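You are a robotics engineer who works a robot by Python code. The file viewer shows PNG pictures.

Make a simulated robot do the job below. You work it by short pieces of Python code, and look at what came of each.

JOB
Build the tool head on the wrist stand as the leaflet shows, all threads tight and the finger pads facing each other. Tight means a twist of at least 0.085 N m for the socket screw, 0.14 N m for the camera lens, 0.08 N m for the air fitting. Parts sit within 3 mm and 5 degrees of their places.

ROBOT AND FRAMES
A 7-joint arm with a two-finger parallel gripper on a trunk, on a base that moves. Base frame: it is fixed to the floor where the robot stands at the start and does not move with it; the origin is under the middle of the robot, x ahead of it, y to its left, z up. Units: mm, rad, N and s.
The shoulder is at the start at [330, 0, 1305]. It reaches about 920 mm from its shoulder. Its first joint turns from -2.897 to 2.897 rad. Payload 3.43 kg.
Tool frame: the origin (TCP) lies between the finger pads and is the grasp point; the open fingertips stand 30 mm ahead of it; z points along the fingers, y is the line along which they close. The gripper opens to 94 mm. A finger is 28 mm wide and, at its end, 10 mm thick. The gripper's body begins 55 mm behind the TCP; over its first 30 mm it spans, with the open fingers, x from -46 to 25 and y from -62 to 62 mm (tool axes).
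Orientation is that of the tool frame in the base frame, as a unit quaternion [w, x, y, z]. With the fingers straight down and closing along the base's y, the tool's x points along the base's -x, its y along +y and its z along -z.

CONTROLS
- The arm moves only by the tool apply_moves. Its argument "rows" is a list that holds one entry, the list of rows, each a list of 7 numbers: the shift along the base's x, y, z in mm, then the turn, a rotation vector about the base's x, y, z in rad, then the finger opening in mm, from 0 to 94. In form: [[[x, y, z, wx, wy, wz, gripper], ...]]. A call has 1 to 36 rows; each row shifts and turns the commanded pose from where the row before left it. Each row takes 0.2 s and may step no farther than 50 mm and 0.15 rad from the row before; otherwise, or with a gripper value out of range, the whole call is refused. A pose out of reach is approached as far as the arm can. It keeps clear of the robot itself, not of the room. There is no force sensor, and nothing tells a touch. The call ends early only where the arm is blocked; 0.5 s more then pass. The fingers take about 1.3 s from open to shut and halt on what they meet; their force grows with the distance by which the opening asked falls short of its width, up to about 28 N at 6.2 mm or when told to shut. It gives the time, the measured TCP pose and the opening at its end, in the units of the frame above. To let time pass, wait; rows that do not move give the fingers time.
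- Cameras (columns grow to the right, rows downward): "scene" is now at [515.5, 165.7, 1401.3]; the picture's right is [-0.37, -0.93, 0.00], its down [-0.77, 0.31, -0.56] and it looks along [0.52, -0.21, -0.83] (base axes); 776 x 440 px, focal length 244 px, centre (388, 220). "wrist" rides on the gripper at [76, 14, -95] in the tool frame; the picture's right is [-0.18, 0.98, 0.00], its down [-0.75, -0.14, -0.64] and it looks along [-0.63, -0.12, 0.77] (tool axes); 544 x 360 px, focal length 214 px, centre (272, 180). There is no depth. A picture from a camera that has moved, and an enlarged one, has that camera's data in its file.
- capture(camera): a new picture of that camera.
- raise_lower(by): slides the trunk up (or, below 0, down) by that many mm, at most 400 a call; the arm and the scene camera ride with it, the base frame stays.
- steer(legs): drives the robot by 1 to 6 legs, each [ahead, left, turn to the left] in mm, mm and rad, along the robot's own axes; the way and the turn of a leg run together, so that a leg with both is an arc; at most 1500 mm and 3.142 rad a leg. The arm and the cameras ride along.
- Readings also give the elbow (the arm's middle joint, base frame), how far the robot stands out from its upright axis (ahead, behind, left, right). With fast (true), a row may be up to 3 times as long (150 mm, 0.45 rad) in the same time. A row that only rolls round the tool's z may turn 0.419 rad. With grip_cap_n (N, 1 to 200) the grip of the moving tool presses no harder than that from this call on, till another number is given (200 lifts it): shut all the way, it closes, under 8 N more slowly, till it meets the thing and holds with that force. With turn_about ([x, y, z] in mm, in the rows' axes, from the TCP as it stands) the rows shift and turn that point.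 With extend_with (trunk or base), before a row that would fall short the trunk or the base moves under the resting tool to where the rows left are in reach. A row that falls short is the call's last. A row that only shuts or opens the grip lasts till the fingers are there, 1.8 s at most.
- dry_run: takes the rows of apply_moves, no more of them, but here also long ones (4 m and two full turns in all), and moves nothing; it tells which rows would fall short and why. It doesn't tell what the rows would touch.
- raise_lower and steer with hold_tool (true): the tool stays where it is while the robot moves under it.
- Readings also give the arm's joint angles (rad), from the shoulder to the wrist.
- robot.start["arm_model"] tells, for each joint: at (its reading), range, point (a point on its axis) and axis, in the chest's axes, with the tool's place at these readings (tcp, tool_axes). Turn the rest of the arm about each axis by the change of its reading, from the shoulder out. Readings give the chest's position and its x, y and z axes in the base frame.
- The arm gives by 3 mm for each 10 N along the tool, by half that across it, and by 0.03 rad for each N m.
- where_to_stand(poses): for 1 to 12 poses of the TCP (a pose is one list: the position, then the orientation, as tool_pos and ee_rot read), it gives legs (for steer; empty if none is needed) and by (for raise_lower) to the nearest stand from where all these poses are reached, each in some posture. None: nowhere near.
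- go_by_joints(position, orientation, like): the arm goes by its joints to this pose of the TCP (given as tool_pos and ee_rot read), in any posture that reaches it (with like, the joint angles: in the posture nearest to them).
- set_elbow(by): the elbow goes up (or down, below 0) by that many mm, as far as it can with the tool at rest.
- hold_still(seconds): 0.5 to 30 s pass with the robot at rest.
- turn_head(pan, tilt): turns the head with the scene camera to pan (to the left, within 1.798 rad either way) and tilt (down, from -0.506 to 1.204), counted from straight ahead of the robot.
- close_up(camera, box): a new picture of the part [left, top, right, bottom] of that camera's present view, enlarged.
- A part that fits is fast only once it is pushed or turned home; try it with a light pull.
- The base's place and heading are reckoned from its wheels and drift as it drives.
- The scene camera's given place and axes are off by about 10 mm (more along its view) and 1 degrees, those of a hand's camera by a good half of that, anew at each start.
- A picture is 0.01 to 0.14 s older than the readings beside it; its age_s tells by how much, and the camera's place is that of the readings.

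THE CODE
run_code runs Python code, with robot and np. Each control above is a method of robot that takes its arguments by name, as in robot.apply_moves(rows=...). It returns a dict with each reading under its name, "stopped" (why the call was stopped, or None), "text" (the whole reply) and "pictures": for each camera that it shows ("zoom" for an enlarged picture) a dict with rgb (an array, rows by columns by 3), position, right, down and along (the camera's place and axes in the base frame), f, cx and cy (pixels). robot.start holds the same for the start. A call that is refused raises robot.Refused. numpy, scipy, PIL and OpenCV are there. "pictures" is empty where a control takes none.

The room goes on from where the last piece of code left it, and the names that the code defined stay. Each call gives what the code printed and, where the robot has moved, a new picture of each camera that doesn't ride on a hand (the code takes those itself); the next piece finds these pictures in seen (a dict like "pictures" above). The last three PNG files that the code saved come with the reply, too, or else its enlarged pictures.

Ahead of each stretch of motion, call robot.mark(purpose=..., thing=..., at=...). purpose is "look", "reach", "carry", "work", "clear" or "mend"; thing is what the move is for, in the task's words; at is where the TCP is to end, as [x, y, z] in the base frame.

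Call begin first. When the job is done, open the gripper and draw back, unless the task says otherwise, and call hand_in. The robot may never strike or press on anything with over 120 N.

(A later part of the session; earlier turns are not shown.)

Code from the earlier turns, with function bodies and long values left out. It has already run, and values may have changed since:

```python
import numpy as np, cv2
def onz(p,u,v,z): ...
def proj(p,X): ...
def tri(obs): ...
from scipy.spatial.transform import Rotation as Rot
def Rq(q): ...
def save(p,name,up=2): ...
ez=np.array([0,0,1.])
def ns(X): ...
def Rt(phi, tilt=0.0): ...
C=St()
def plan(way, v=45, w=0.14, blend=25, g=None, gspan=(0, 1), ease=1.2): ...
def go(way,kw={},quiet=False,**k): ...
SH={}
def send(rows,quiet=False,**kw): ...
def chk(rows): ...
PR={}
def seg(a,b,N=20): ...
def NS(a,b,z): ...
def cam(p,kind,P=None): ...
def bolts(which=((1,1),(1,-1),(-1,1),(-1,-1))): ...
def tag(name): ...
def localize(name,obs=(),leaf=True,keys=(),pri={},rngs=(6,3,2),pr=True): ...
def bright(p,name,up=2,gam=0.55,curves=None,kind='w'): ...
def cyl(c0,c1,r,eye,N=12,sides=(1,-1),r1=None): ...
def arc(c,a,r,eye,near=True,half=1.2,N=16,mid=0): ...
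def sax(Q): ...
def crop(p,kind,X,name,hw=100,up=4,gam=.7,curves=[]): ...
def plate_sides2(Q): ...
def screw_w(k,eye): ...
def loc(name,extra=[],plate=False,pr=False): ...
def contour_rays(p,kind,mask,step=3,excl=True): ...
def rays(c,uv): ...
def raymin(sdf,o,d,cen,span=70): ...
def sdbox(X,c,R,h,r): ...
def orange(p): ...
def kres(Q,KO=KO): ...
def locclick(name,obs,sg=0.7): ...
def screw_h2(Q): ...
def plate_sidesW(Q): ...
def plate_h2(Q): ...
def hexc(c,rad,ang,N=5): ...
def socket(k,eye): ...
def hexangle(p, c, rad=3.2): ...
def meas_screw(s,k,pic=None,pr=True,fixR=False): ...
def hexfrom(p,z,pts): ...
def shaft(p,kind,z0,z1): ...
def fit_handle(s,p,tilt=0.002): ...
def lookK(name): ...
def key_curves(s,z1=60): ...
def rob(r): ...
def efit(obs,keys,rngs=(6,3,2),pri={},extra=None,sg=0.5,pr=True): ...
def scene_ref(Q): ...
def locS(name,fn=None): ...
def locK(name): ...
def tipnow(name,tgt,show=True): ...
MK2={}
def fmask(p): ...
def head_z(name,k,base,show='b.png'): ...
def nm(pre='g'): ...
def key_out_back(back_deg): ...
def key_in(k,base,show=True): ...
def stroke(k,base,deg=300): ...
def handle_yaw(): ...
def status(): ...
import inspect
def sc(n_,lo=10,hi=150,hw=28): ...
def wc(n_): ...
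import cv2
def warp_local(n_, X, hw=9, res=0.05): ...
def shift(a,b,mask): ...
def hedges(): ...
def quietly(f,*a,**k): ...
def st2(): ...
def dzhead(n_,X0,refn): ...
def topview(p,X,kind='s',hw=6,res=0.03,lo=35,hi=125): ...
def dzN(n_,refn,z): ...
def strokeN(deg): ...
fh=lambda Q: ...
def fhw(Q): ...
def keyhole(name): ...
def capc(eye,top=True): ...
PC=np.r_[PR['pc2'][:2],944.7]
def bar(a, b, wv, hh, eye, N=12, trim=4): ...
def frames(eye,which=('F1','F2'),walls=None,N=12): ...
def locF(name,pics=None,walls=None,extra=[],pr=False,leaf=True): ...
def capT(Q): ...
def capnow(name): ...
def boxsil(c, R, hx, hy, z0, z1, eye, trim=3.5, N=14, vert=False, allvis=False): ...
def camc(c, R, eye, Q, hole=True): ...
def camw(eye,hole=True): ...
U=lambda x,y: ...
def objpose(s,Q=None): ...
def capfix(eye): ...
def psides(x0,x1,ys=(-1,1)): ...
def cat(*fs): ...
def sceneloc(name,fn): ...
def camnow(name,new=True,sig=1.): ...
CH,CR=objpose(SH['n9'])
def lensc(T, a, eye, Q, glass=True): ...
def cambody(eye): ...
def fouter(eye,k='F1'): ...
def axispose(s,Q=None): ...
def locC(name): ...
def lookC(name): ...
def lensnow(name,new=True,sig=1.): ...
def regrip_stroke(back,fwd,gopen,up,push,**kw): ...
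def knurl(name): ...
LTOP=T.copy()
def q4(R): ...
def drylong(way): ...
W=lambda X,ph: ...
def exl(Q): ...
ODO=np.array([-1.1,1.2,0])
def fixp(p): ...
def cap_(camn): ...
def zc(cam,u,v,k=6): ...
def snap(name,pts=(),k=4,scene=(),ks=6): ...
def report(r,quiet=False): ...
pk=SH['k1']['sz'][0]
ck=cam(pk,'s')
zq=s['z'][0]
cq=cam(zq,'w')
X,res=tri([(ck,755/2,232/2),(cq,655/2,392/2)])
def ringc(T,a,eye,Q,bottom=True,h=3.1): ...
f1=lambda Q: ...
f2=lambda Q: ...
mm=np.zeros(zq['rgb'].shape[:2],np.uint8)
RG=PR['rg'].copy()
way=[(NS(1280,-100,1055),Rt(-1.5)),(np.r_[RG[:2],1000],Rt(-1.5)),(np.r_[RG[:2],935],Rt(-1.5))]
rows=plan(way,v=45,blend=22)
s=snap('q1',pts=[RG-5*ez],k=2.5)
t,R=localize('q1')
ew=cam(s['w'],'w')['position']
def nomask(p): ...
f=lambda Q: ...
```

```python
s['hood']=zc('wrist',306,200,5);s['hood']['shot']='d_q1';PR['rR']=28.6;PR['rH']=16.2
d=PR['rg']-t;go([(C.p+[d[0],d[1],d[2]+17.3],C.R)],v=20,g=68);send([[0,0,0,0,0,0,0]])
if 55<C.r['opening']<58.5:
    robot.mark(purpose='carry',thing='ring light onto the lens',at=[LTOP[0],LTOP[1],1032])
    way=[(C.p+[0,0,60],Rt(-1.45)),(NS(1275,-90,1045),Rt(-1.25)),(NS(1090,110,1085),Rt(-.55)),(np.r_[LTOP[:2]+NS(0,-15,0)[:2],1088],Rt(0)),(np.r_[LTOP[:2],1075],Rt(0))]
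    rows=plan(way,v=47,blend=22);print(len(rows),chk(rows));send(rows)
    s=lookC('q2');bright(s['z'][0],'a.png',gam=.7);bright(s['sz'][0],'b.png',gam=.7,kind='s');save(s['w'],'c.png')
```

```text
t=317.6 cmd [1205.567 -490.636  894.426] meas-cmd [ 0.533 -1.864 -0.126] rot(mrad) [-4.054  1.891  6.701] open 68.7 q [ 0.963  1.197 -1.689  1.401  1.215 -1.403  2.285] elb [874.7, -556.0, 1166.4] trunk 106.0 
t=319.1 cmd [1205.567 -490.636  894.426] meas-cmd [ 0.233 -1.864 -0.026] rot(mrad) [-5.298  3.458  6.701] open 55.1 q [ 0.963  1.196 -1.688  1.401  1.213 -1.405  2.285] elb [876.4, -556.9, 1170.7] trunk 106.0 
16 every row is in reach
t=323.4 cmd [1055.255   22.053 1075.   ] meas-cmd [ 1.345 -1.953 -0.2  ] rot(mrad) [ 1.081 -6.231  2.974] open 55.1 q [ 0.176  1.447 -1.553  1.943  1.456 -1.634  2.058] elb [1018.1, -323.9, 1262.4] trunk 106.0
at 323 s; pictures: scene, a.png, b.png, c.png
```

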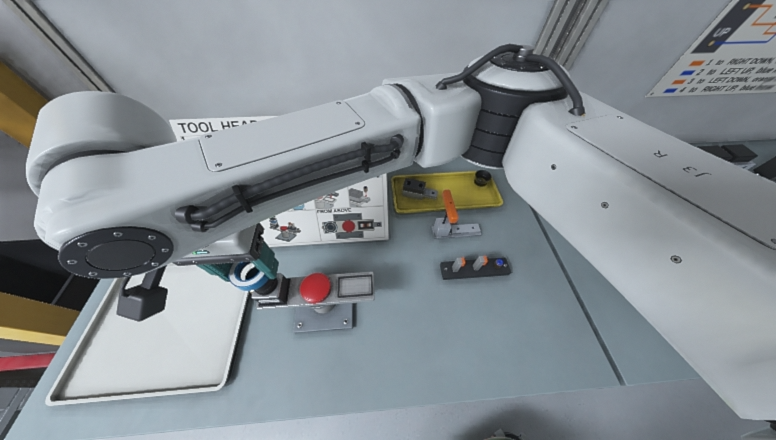

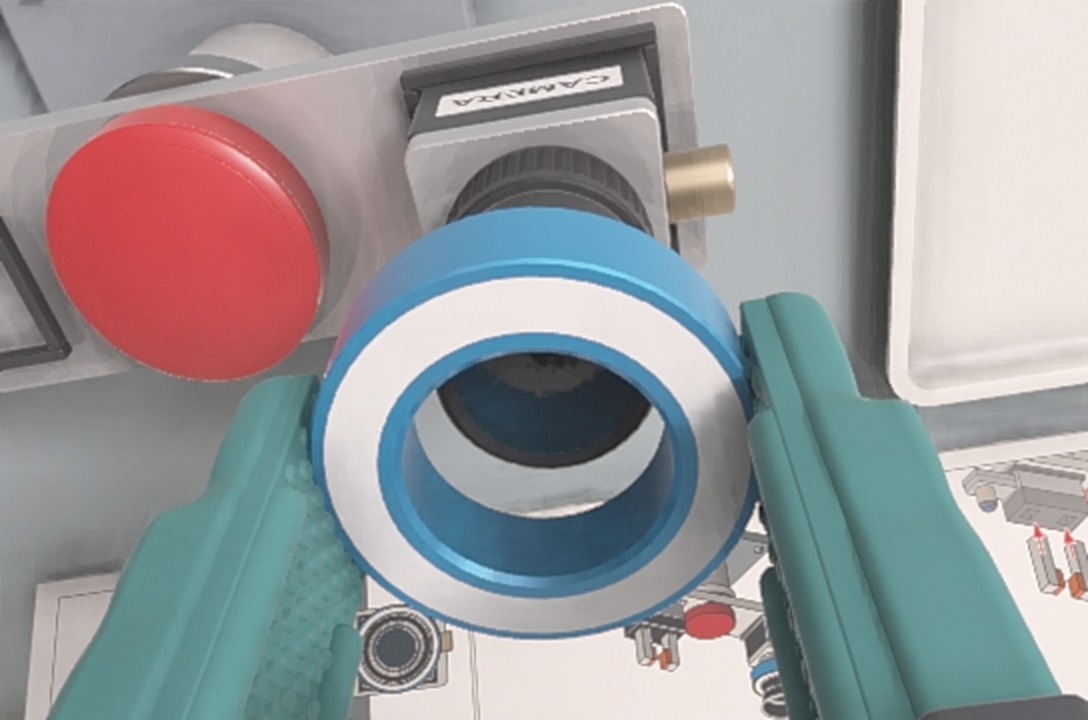

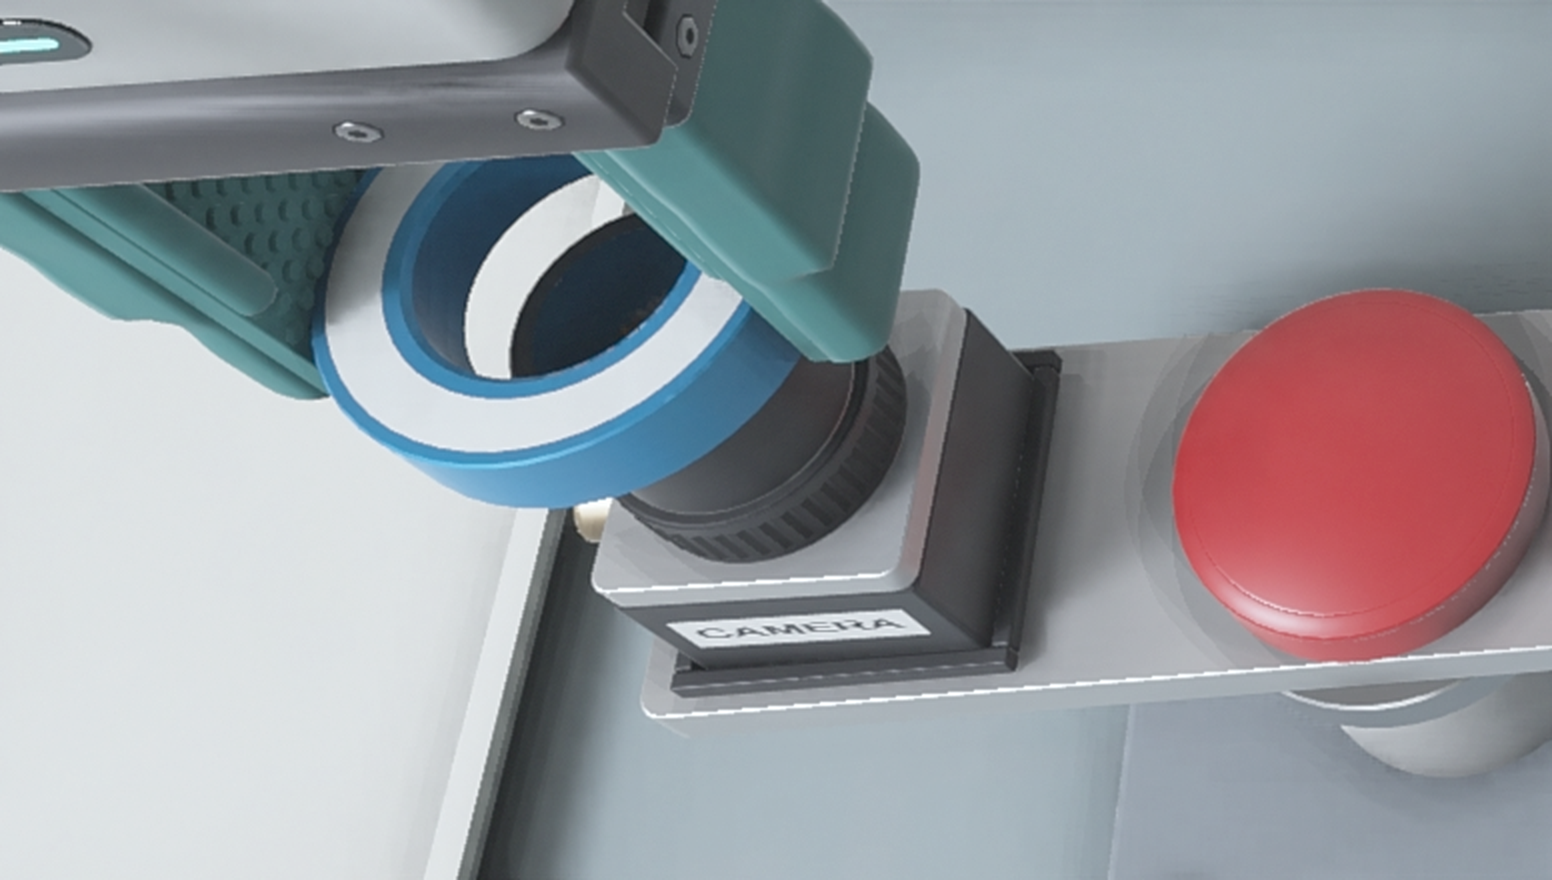

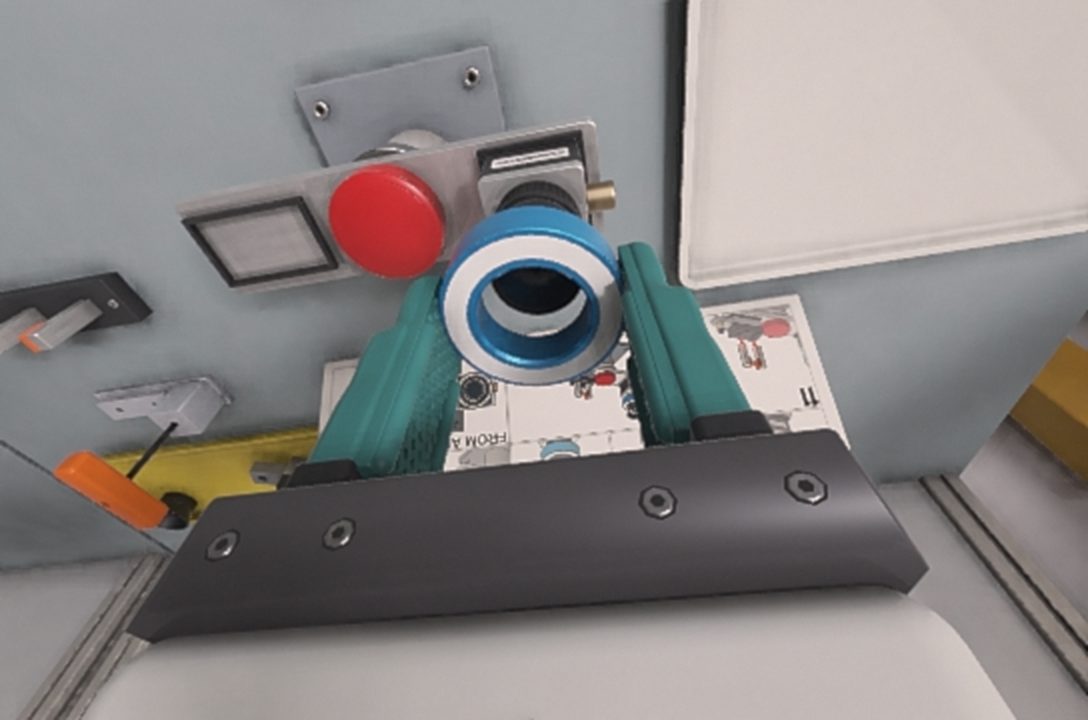

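```python
def locC(name):
    s=SH[name];ew=cam(s['w'],'w')['position'];PR['d_'+name]=np.zeros(6)
    fw=cat(cambody(ew),fouter(ew));t,R=quietly(localize,name,[(s['z'][0],'w',fw),(s['bolt'],'w',cat(bolts(),capfix(ew),frames(ew,which=('F2',))))],pr=False,rngs=(7,4,2));s['fw']=fw
    es=cam(s['s'],'s')['position'];fs=cat(lambda Q:[arc(PC+.3*ez,-ez,28,es,True,1.0,20)],capfix(es),cambody(es),fouter(es));sceneloc(name,fs);s['fs']=fs
    return t,R,ew,es
PR['LT']=LTOP.copy();PR['rR']=28.;PR['rw2']=26.5;PR['rw1']=19.9;PR['rH']=16.
def ringnow(name,new=True,sig=1.,first=False):
    s=lookC(name) if new else SH[name];t,R,ew,es=locC(name)
    zw=dict(s['z'][0]);zw['rgb']=zw['rgb'].copy();nomask(zw);zs=dict(s['sz'][0]);zs['rgb']=zs['rgb'].copy();nomask(zs)
    def ow(Q):
        T,a=axispose(s,Q);return [arc(T,a,Q['rw1'],ew,True,3.1,40),arc(T,a,Q['rw2'],ew,True,3.1,40),arc(T+(Q['rH']-.5)*a,a,28,ew,True,1.05,26)]
    def os_(Q):
        T,a=axispose(s,Q);return [arc(T,a,Q['rw1'],es,True,1.4,30,mid=MID),arc(T,a,Q['rw2'],es,True,1.3,30,mid=MID),arc(T+(Q['rH']-.5)*a,a,28,es,True,.6,16,mid=MID*.6)]
    lw=lambda Q:[arc(Q['LT']-.8*ez,-ez,16.8,ew,False,.9,26),arc(Q['LT']-45.1*ez,-ez,19,ew,True,.8,20)]
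    ls=lambda Q:[arc(Q['LT']-.8*ez,-ez,16.8,es,False,.7,26),arc(Q['LT']-45.1*ez,-ez,19,es,True,1.1,20)]
    pri={'op':(PR['op'].copy(),sig*np.array([1.,.3,1.5])),'oa':(PR['oa'].copy(),sig*0.006)}
    efit([(zw,'w',ow)],['op','oa'],pri=pri,rngs=(10,4,2),sg=1,pr=False)
    efit([(zw,'w',ow),(zs,'s',os_)],['op','oa']+(['rw1','rw2','rH'] if first else []),pri=pri,rngs=(8,4,2),sg=1,pr=first)
    if first: efit([(zw,'w',lw),(zs,'s',ls)],['LT'],rngs=(5,2),sg=1)
    T,a=axispose(s);B=T+PR['rH']*a;print('op',PR['op'],PR['oa'],'hand-cmd',t-s['cp'],'ring bottom - lens top',B-PR['LT'],'axis',a[:2]*1000)
    bright(zw,'a.png',gam=.7,curves=ow(PR)+lw(PR)+s['fw'](PR));crop(zs,'s',CH+[0,0,25],'b.png',hw=170,up=3,gam=.7,curves=os_(PR)+ls(PR)+s['fs'](PR));return B-PR['LT'],a
MID=0.6;PR['op']=np.array([0,0,15.5]);PR['oa']=np.zeros(2);er,a=ringnow('q2',False,first=True)
```

```text
med|res| px [0.19, 0.32] n [102, 69]
   op [ 1.081 -0.155 15.668] +- [0.083 0.037 0.115]
   oa [0.005 0.001] +- [0.004 0.003]
   rw1 20.3293 +- 0.0526
   rw2 26.9661 +- 0.0598
   rH 18.1856 +- 0.1791
med|res| px [0.09, 0.15] n [46, 44]
   LT [1055.951   21.93  1031.709] +- [0.111 0.061 0.165]
op [ 1.081 -0.155 15.668] [0.005 0.001] hand-cmd [ 0.803 -1.004 -0.809] ring bottom - lens top [-0.825 -0.728  8.621] axis [2.237 0.788]
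at 323 s; pictures: a.png, b.png
```

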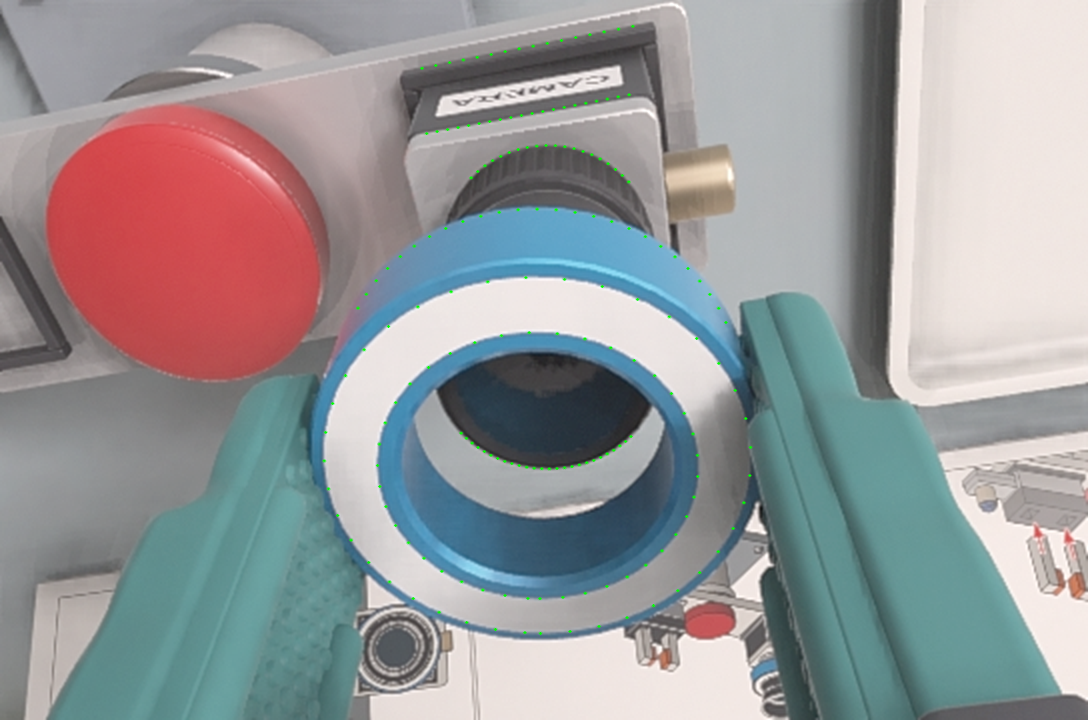

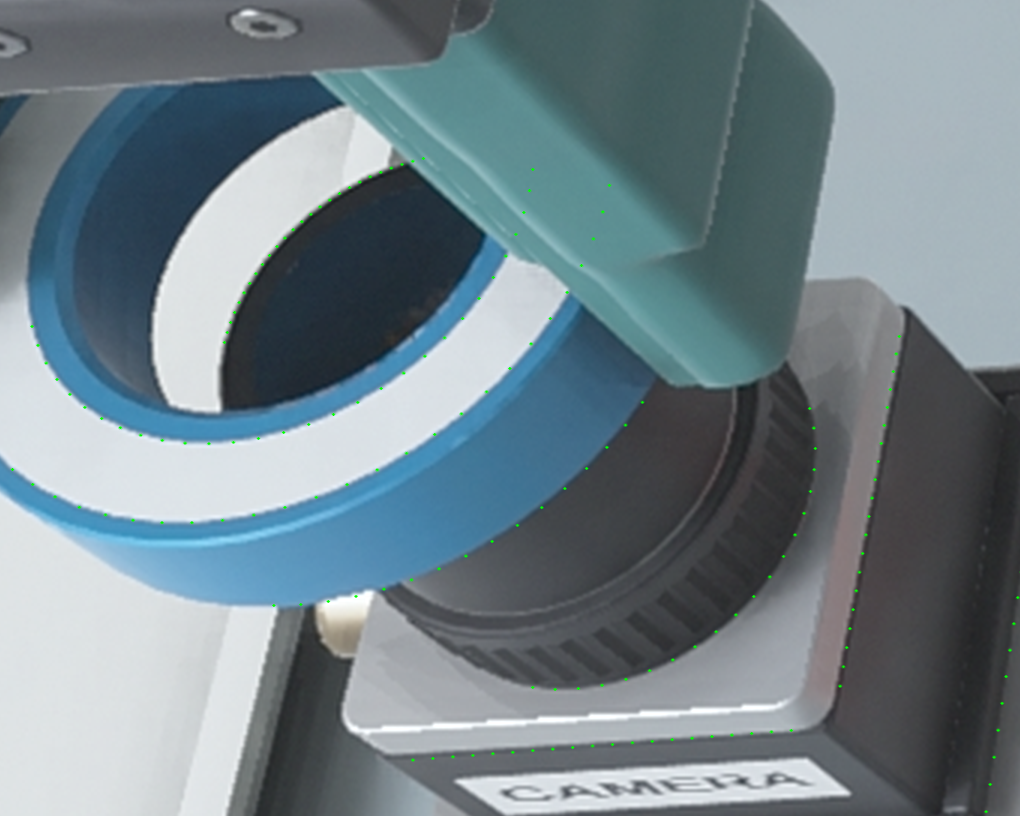

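```python
src=inspect.getsource(ringnow).replace("a,28,ew","a,28.6,ew").replace("a,28,es","a,28.6,es");exec(src);PR['rH']=16.3
send([[0.5,0.45,-2.5,0,0,0,0],[0.3,0.25,-4,0,0,0,0],[0,0,-3.5,0,0,0,0],[0,0,-3,0,0,0,0],[0,0,-2,0,0,0,0]]);er,a=ringnow('q3',sig=.5)
```

```text
t=324.8 cmd [1056.055   22.753 1060.   ] meas-cmd [ 0.045 -1.453  0.3  ] rot(mrad) [ 1.081 -6.231  2.974] open 55.1 q [ 0.173  1.422 -1.576  1.93   1.426 -1.62   2.051] elb [1018.3, -320.4, 1253.7] trunk 106.0 
op [ 1.211 -0.149 15.524] [0.009 0.   ] hand-cmd [ 1.028 -0.709 -0.837] ring bottom - lens top [-0.003  0.321 -4.376] axis [-1.928  1.372]
at 325 s; pictures: scene, a.png, b.png
```

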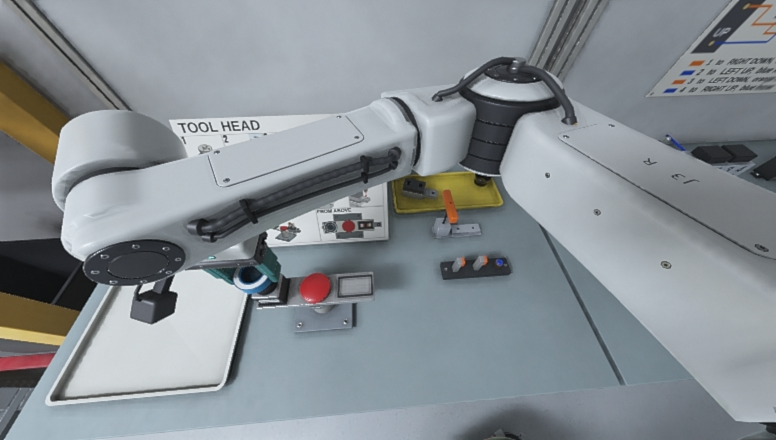

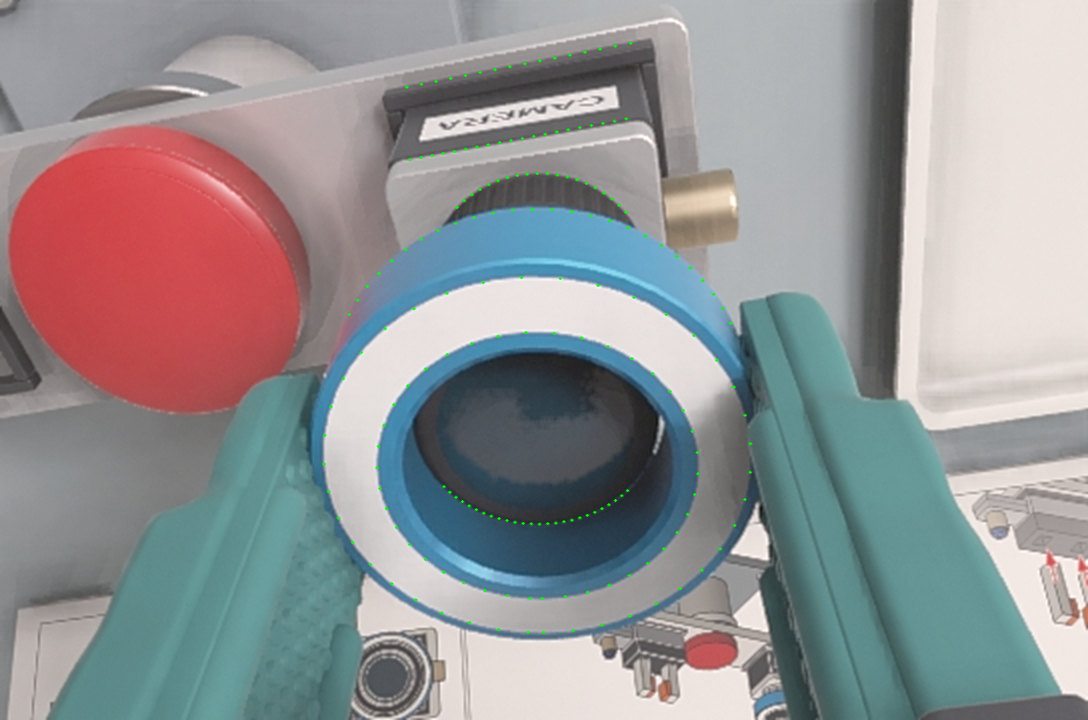

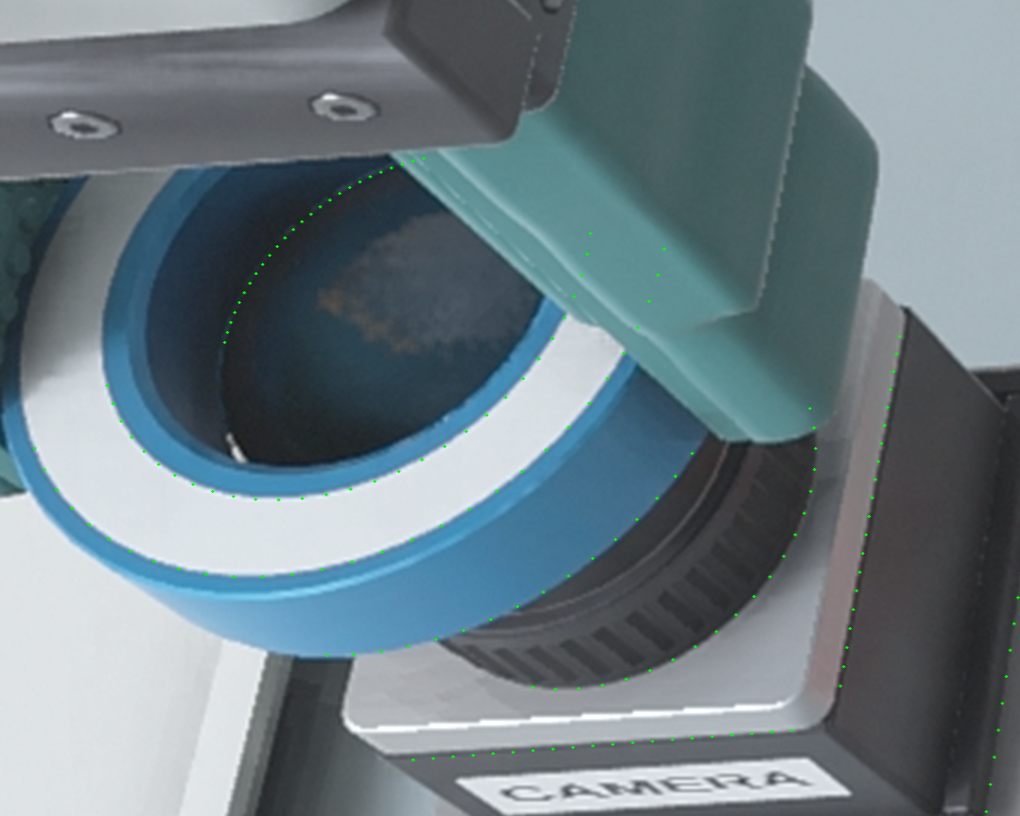

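```python
s=SH['q2'];es=cam(s['sz'][0],'s')['position'];ew=cam(s['w'],'w')['position']
for nm_,p,kind,eye,h in (('scene',s['sz'][0],'s',es,.7),('wrist',s['z'][0],'w',ew,.5)):
    c=cam(p,kind);out=[]
    for zz in np.arange(26,40,.5):
        uv=np.array(proj(c,arc(PR['LT']-zz*ez,-ez,17,eye,True,h,30)));uv=uv if uv.shape[1]==2 else uv.T
        out.append(int(cv2.remap(p['rgb'].astype(np.float32).mean(2),uv[:,:1].astype(np.float32),uv[:,1:].astype(np.float32),cv2.INTER_LINEAR).mean()))
    print(nm_,list(zip(np.arange(26,40,.5).tolist(),out)))
robot.mark(purpose='work',thing='slide the ring light down the lens',at=[C.p[0],C.p[1],1031])
go([(C.p+[0,-0.3,-28.5],C.R)],v=8);er,a=ringnow('q4',sig=.7)
```

```text
scene [(26.0, 35), (26.5, 35), (27.0, 34), (27.5, 32), (28.0, 32), (28.5, 41), (29.0, 51), (29.5, 42), (30.0, 33), (30.5, 32), (31.0, 34), (31.5, 35), (32.0, 33), (32.5, 32), (33.0, 35), (33.5, 38), (34.0, 40), (34.5, 41), (35.0, 41), (35.5, 41), (36.0, 38), (36.5, 35), (37.0, 33), (37.5, 32), (38.0, 32), (38.5, 31), (39.0, 31), (39.5, 31)]
wrist [(26.0, 64), (26.5, 62), (27.0, 60), (27.5, 59), (28.0, 58), (28.5, 60), (29.0, 65), (29.5, 70), (30.0, 65), (30.5, 54), (31.0, 47), (31.5, 44), (32.0, 44), (32.5, 44), (33.0, 45), (33.5, 47), (34.0, 51), (34.5, 55), (35.0, 58), (35.5, 58), (36.0, 58), (36.5, 59), (37.0, 62), (37.5, 64), (38.0, 65), (38.5, 64), (39.0, 63), (39.5, 61)]
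t=326.2 cmd [1056.055   22.453 1031.5  ] meas-cmd [-0.355 -2.953  4.5  ] rot(mrad) [ 1.081 -6.232  4.952] open 55.1 q [ 0.175  1.384 -1.611  1.918  1.377 -1.597  2.042] elb [1014.0, -322.7, 1239.6] trunk 106.0 
op [ 1.236 -0.181 15.604] [0.013 0.001] hand-cmd [ 0.929 -0.642  3.378] ring bottom - lens top [ -0.19    0.065 -28.744] axis [-5.648  2.06 ]
at 326 s; pictures: scene, a.png, b.png
```

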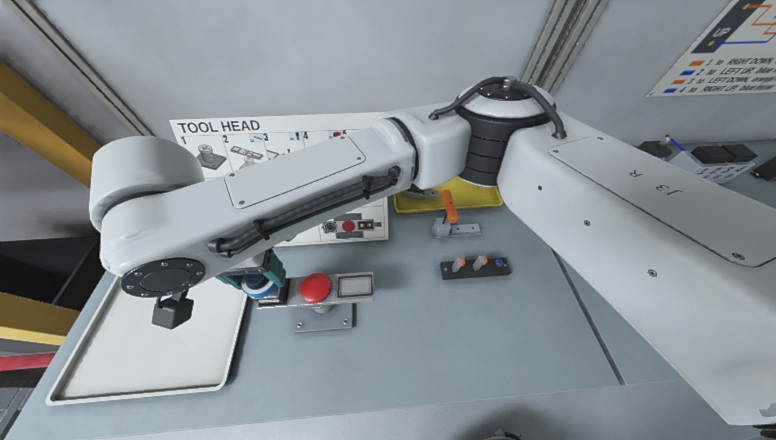

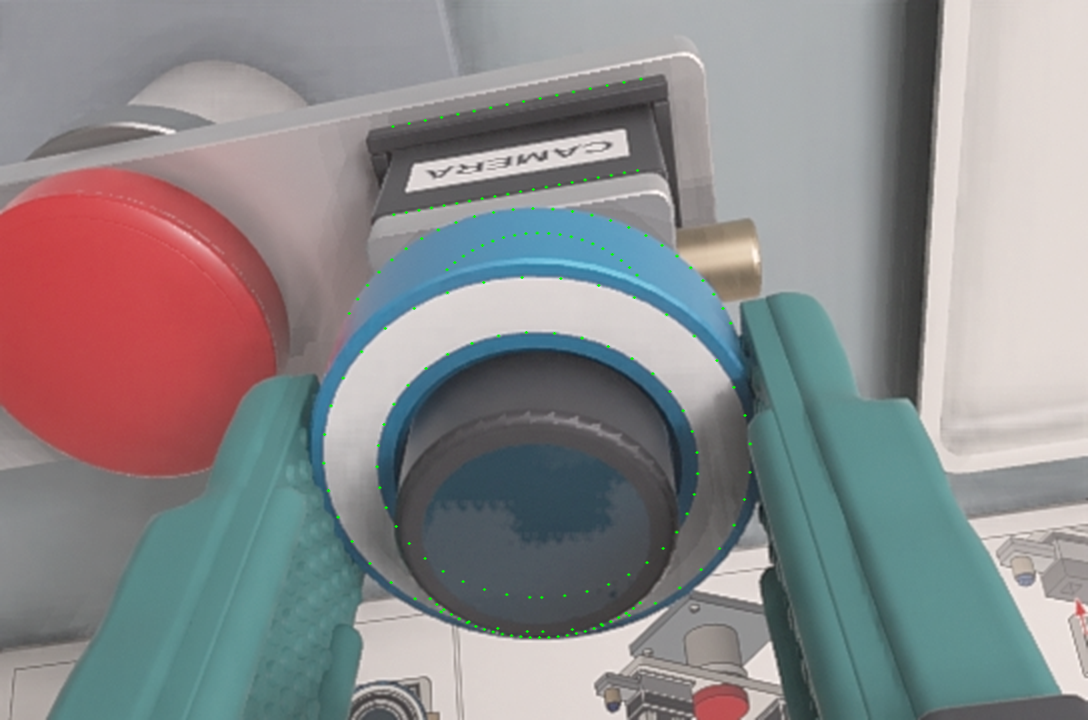

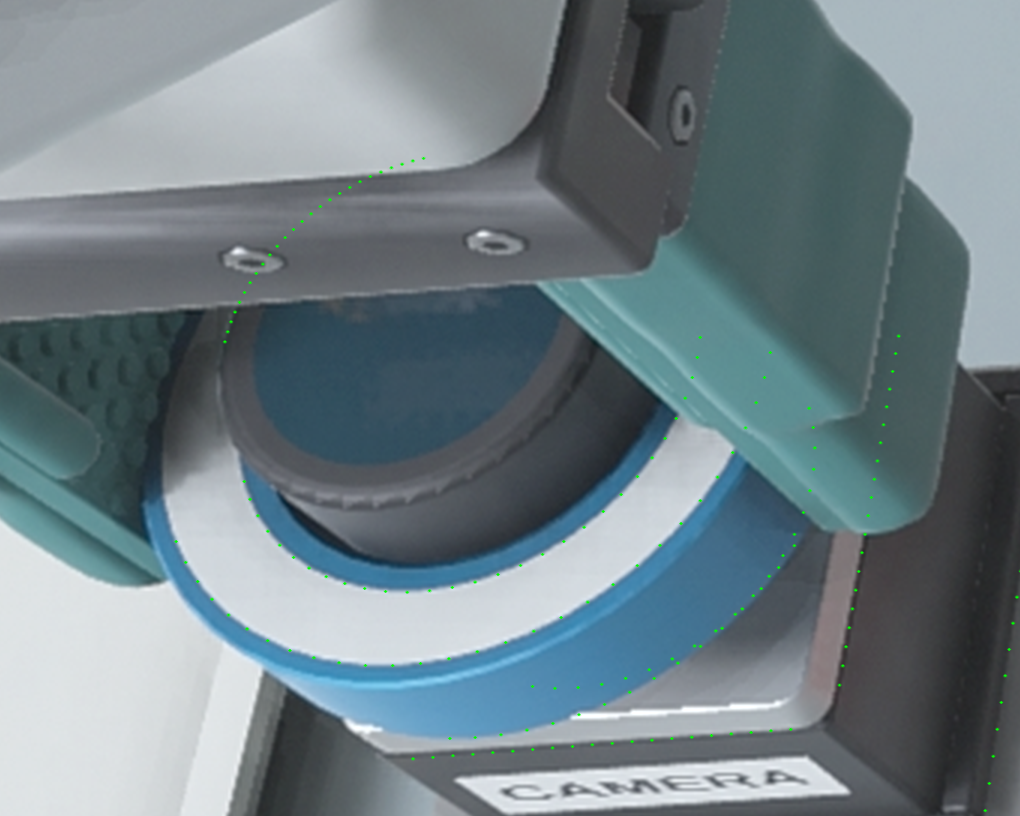

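```python
send([[0,0,-2.2,0,0,0,0],[0,0,-2,0,0,0,0]]);er,a=ringnow('q5',sig=.7)
bright(SH['q1']['hood'],'c.png',gam=.55)
```

```text
t=326.7 cmd [1056.055   22.453 1027.3  ] meas-cmd [ 1.845 -1.453  7.5  ] rot(mrad) [-0.897 -5.933  2.974] open 55.1 q [ 0.175  1.382 -1.613  1.918  1.372 -1.597  2.042] elb [1016.8, -323.5, 1239.3] trunk 106.0 
op [ 1.216 -0.169 15.622] [0.017 0.   ] hand-cmd [ 0.814 -0.605  6.244] ring bottom - lens top [ -0.291   0.102 -30.101] axis [-7.8    2.266]
at 327 s; pictures: scene, a.png, b.png, c.png
```

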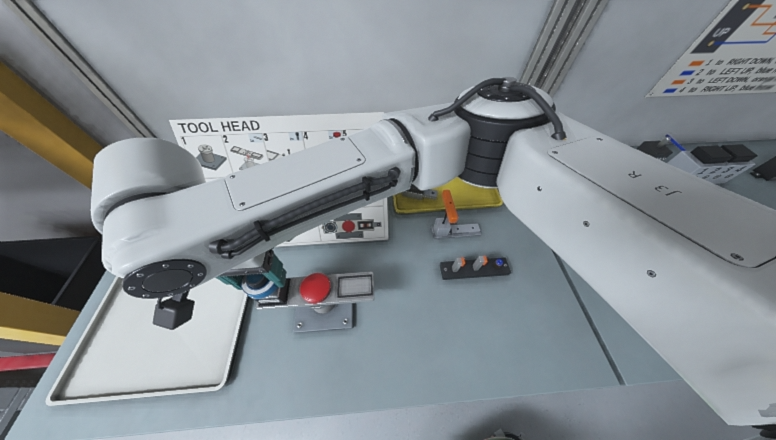

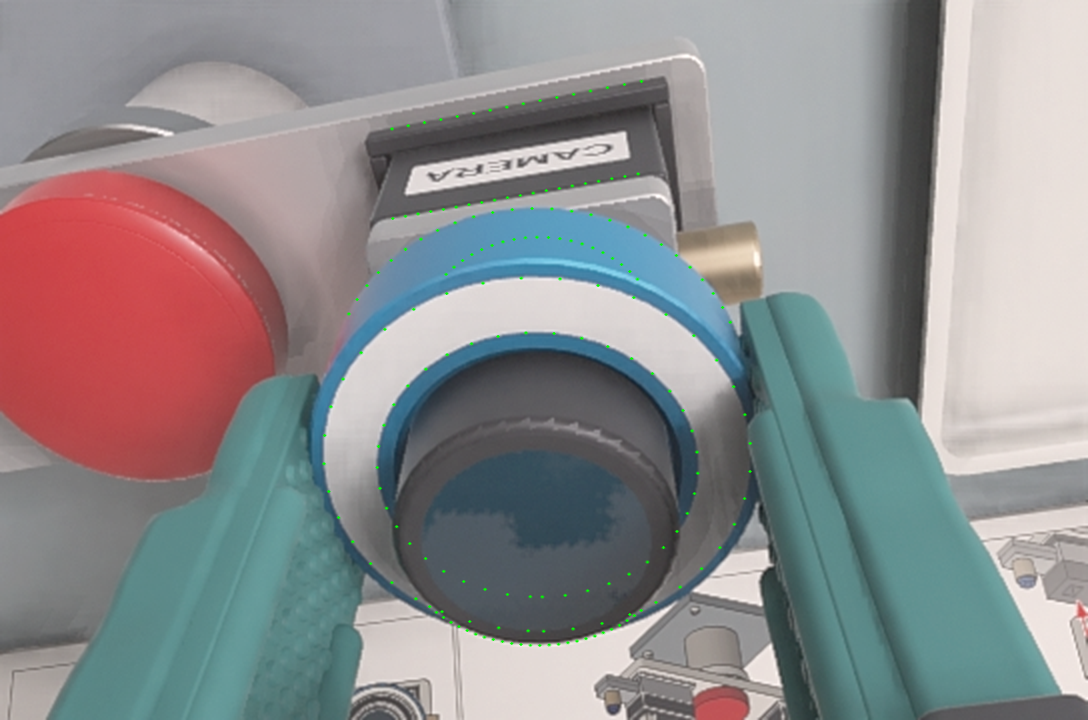

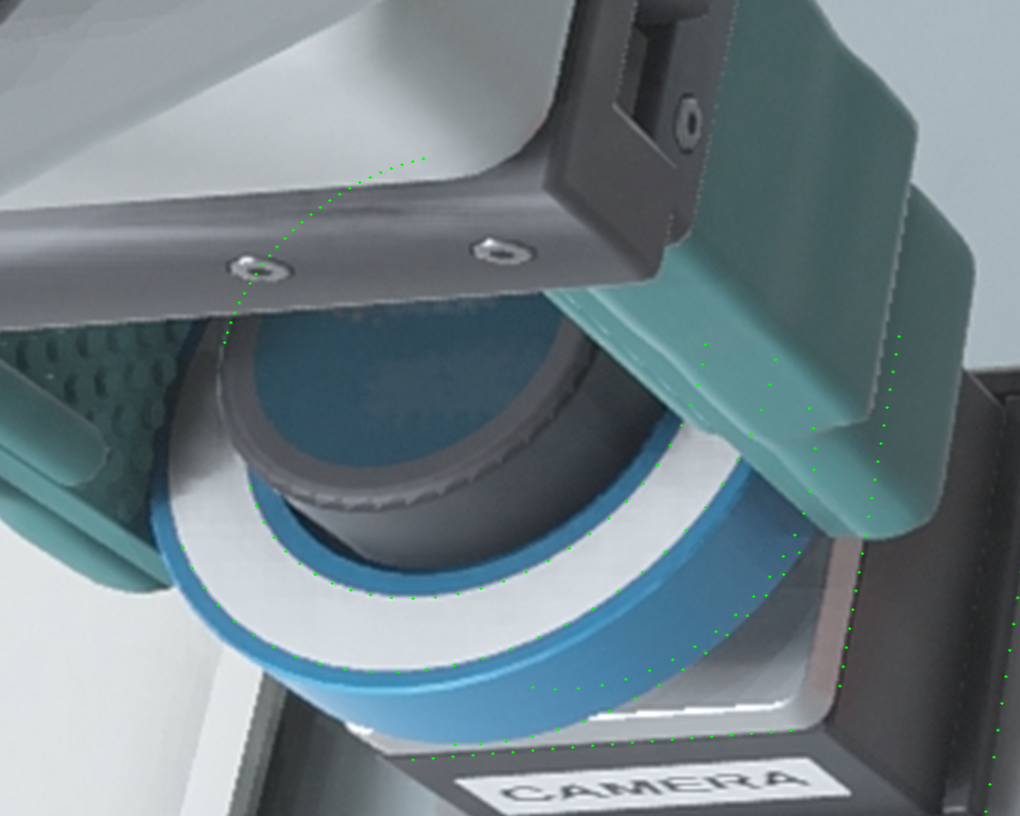

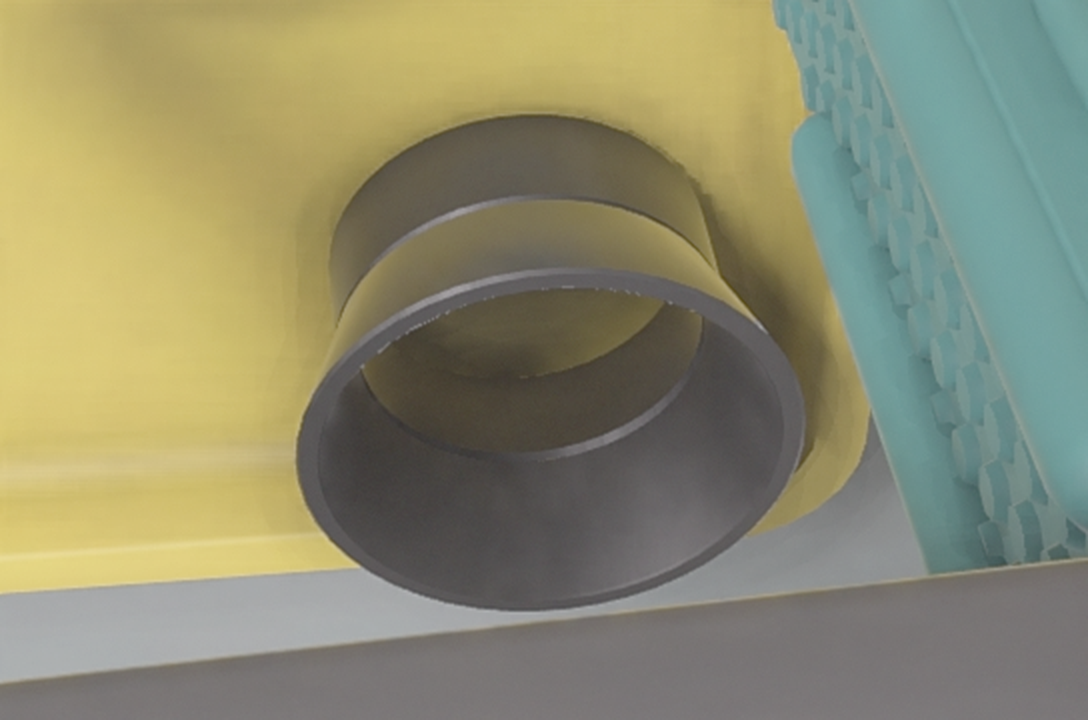

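```python
send([[0,0,-2,0,0,0,0],[0,0,-1.8,0,0,0,0]]);er,a=ringnow('q6',sig=.7)
# camera part's height from the pictures in which it hung in the hand
keep={k:np.copy(PR[k]) for k in ('op','or','cH','cP')};s=SH['n2'];ew=cam(s['w'],'w')['position'];PR['op']=np.array([-0.88,-0.17,14.5]);PR['or']=np.zeros(3)
def os2(Q):
    c,R=objpose(s,Q);a=Q['ca'];Hh=Q['cH'];L=[seg([a-2,a,-Hh],[a-12,a,-Hh],10),seg([-a+10,a,-Hh],[-a+3,a,-Hh],6),seg([a-4,a,-Q['cP']],[a-9,a,-Q['cP']],8),seg([a,-a+4,-Q['cP']],[a,a-4,-Q['cP']],12),seg([a-4,-a,0],[a-12,-a,0],6)]
    return [x@R.T+c for x in L]
efit([(s['z'][0],'w',lambda Q:camc(*objpose(s,Q),ew,Q)),(s['sz'][0],'s',os2)],['op','or','cH','cP'],pri={'or':(np.zeros(3),0.004)},rngs=(4,2),sg=1)
for k in keep: PR[k]=keep[k] if keep[k].ndim else float(keep[k])
```

```text
t=327.3 cmd [1056.055   22.453 1023.5  ] meas-cmd [ 1.945 -1.453 11.2  ] rot(mrad) [-0.897 -5.933  2.974] open 55.1 q [ 0.173  1.381 -1.613  1.915  1.374 -1.599  2.039] elb [1013.2, -321.9, 1236.3] trunk 106.0 
op [ 1.199 -0.157 15.592] [ 0.019 -0.001] hand-cmd [ 0.946 -0.561  9.944] ring bottom - lens top [ -0.222   0.141 -30.166] axis [-11.392   1.806]
med|res| px [0.18, 0.1] n [66, 32]
   op [-0.872 -0.183 14.637] +- [0.064 0.073 0.134]
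   or [-0.001  0.004  0.   ] +- [0.003 0.003 0.003]
   cH 39.8959 +- 0.2496
   cP 6.6974 +- 0.1831
at 327 s; pictures: scene, a.png, b.png
```

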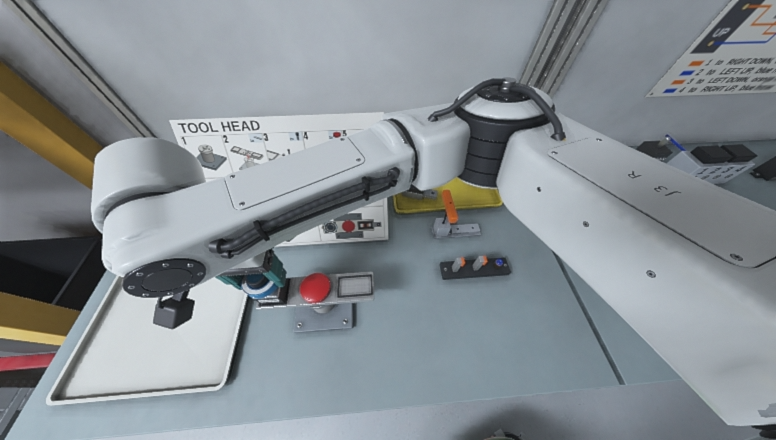

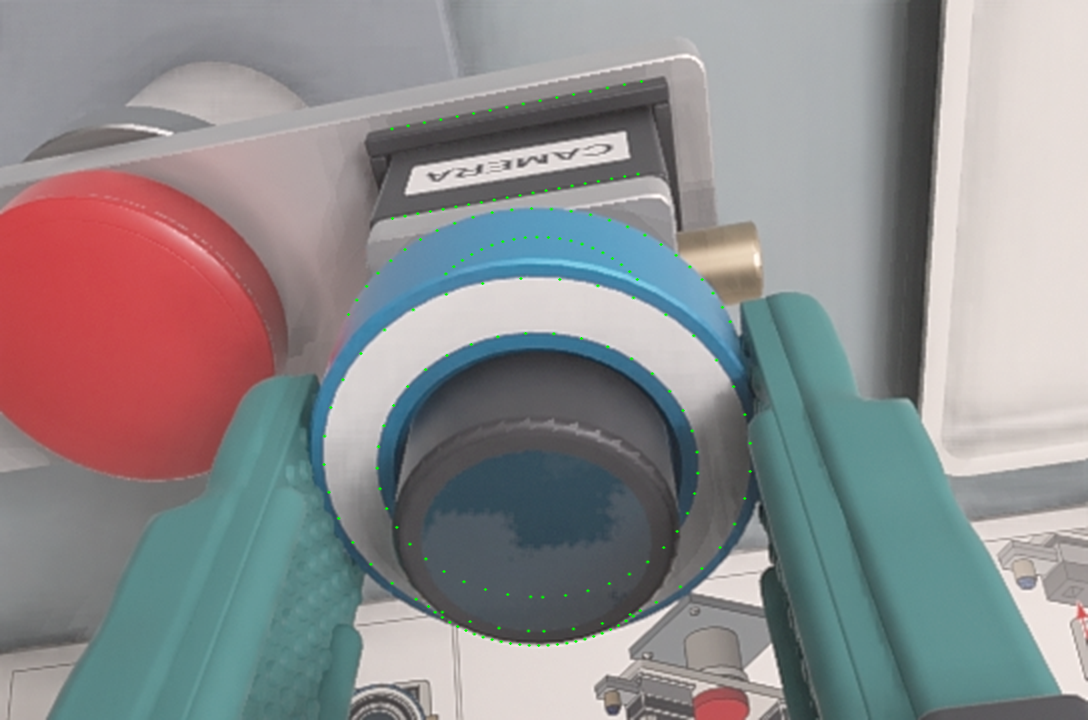

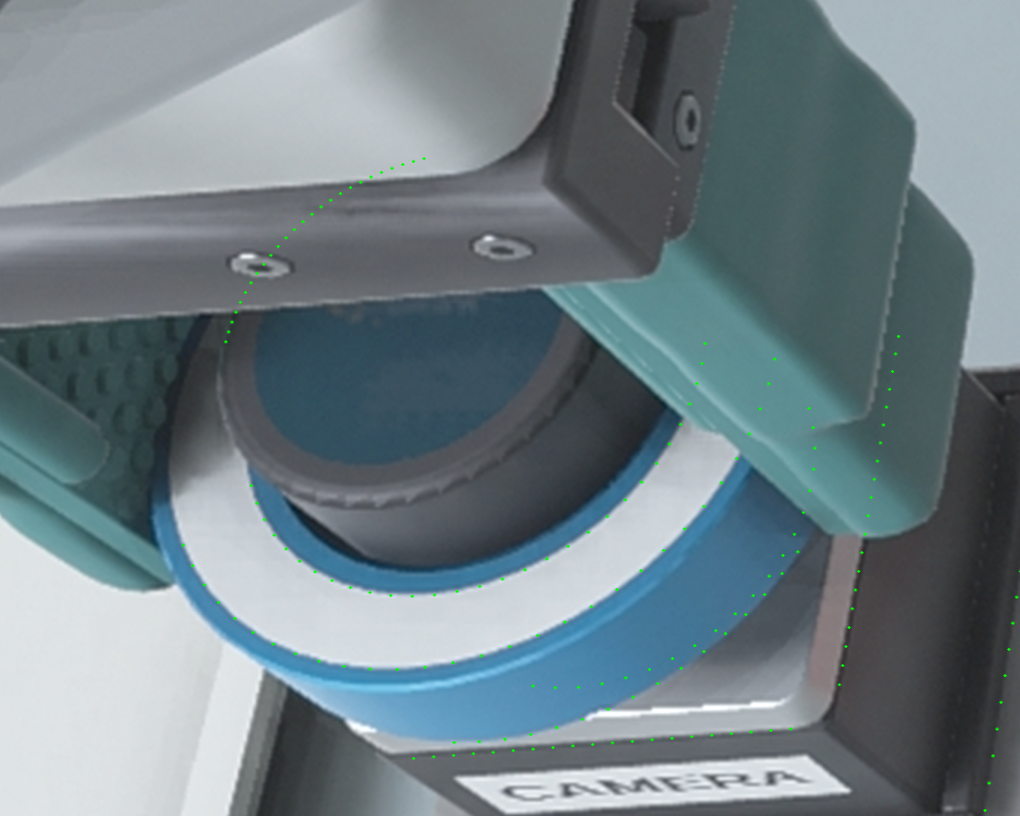

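```python
RINGTOP=axispose(SH['q6'])[0];print('ring top',RINGTOP-PR['LT'])
robot.mark(purpose='clear',thing='ring light',at=list(C.p+[0,0,45]))
send([[0,0,4.5,0,0,0,0],[0,0,4,0,0,0,0],[0,0,1.5,0,0,0,0],[0,0,0,0,0,0,68]])
zh=SH['q1']['hood'];ch=cam(zh,'w');eh=ch['position']
PR['hd']=onz(ch,551/2,440/2,888.);PR['hR']=23.5;PR['hr0']=19.6;PR['hH']=26.5;PR['hH1']=12.;PR['hRi']=21.5
def hoodc(T,a,eye,Q,hb=1.2):
    # T top centre, a down
    return [arc(T+.3*a,a,Q['hR'],eye,False,1.7,30),arc(T+(Q['hH']-.3)*a,a,Q['hr0'],eye,True,hb,24),arc(T+.5*a,a,Q['hR'],eye,True,1.0,20),arc(T,a,Q['hRi'],eye,True,0.6,14)]
f=lambda Q:hoodc(Q['hd'],-ez,eh,Q)+[arc(Q['hd']-(Q['hH']-Q['hH1'])*ez,-ez,Q['hr0'],eh,True,1.0,20),arc(Q['hd']-(Q['hH']-Q['hH1'])*ez,-ez,Q['hri'],eh,False,.7,20),arc(Q['hd']-Q['hH']*ez,-ez,Q['hri'],eh,False,.6,20)]
PR['hri']=17.5
bright(zh,'b.png',gam=.55,curves=f(PR))
efit([(zh,'w',f)],['hd','hR','hr0','hH','hH1','hRi','hri'],extra=lambda Q:np.array([(Q['hd'][2]-Q['hH']-862)/.2]),rngs=(14,8,4,2),sg=1)
bright(zh,'a.png',gam=.55,curves=f(PR));print(ns(PR['hd']))
```

```text
ring top [ -0.037   0.111 -13.866]
t=328.6 cmd [1056.055   22.453 1033.5  ] meas-cmd [ 0.445 -2.153  0.1  ] rot(mrad) [-0.897 -5.933  2.974] open 68.3 q [ 0.173  1.4   -1.62   1.922  1.389 -1.587  2.047] elb [1015.7, -320.5, 1241.8] trunk 106.0 
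med|res| px [0.13] n [108]
   hd [1210.596 -577.227  889.925] +- [0.065 0.294 0.266]
   hR 24.2913 +- 0.059
   hr0 19.8502 +- 0.1804
   hH 27.9248 +- 0.21
   hH1 13.2725 +- 0.1126
   hRi 23.9528 +- 0.1004
   hri 15.994 +- 0.2373
[1327.121 -193.609  889.925]
at 329 s; pictures: scene, b.png, a.png
```

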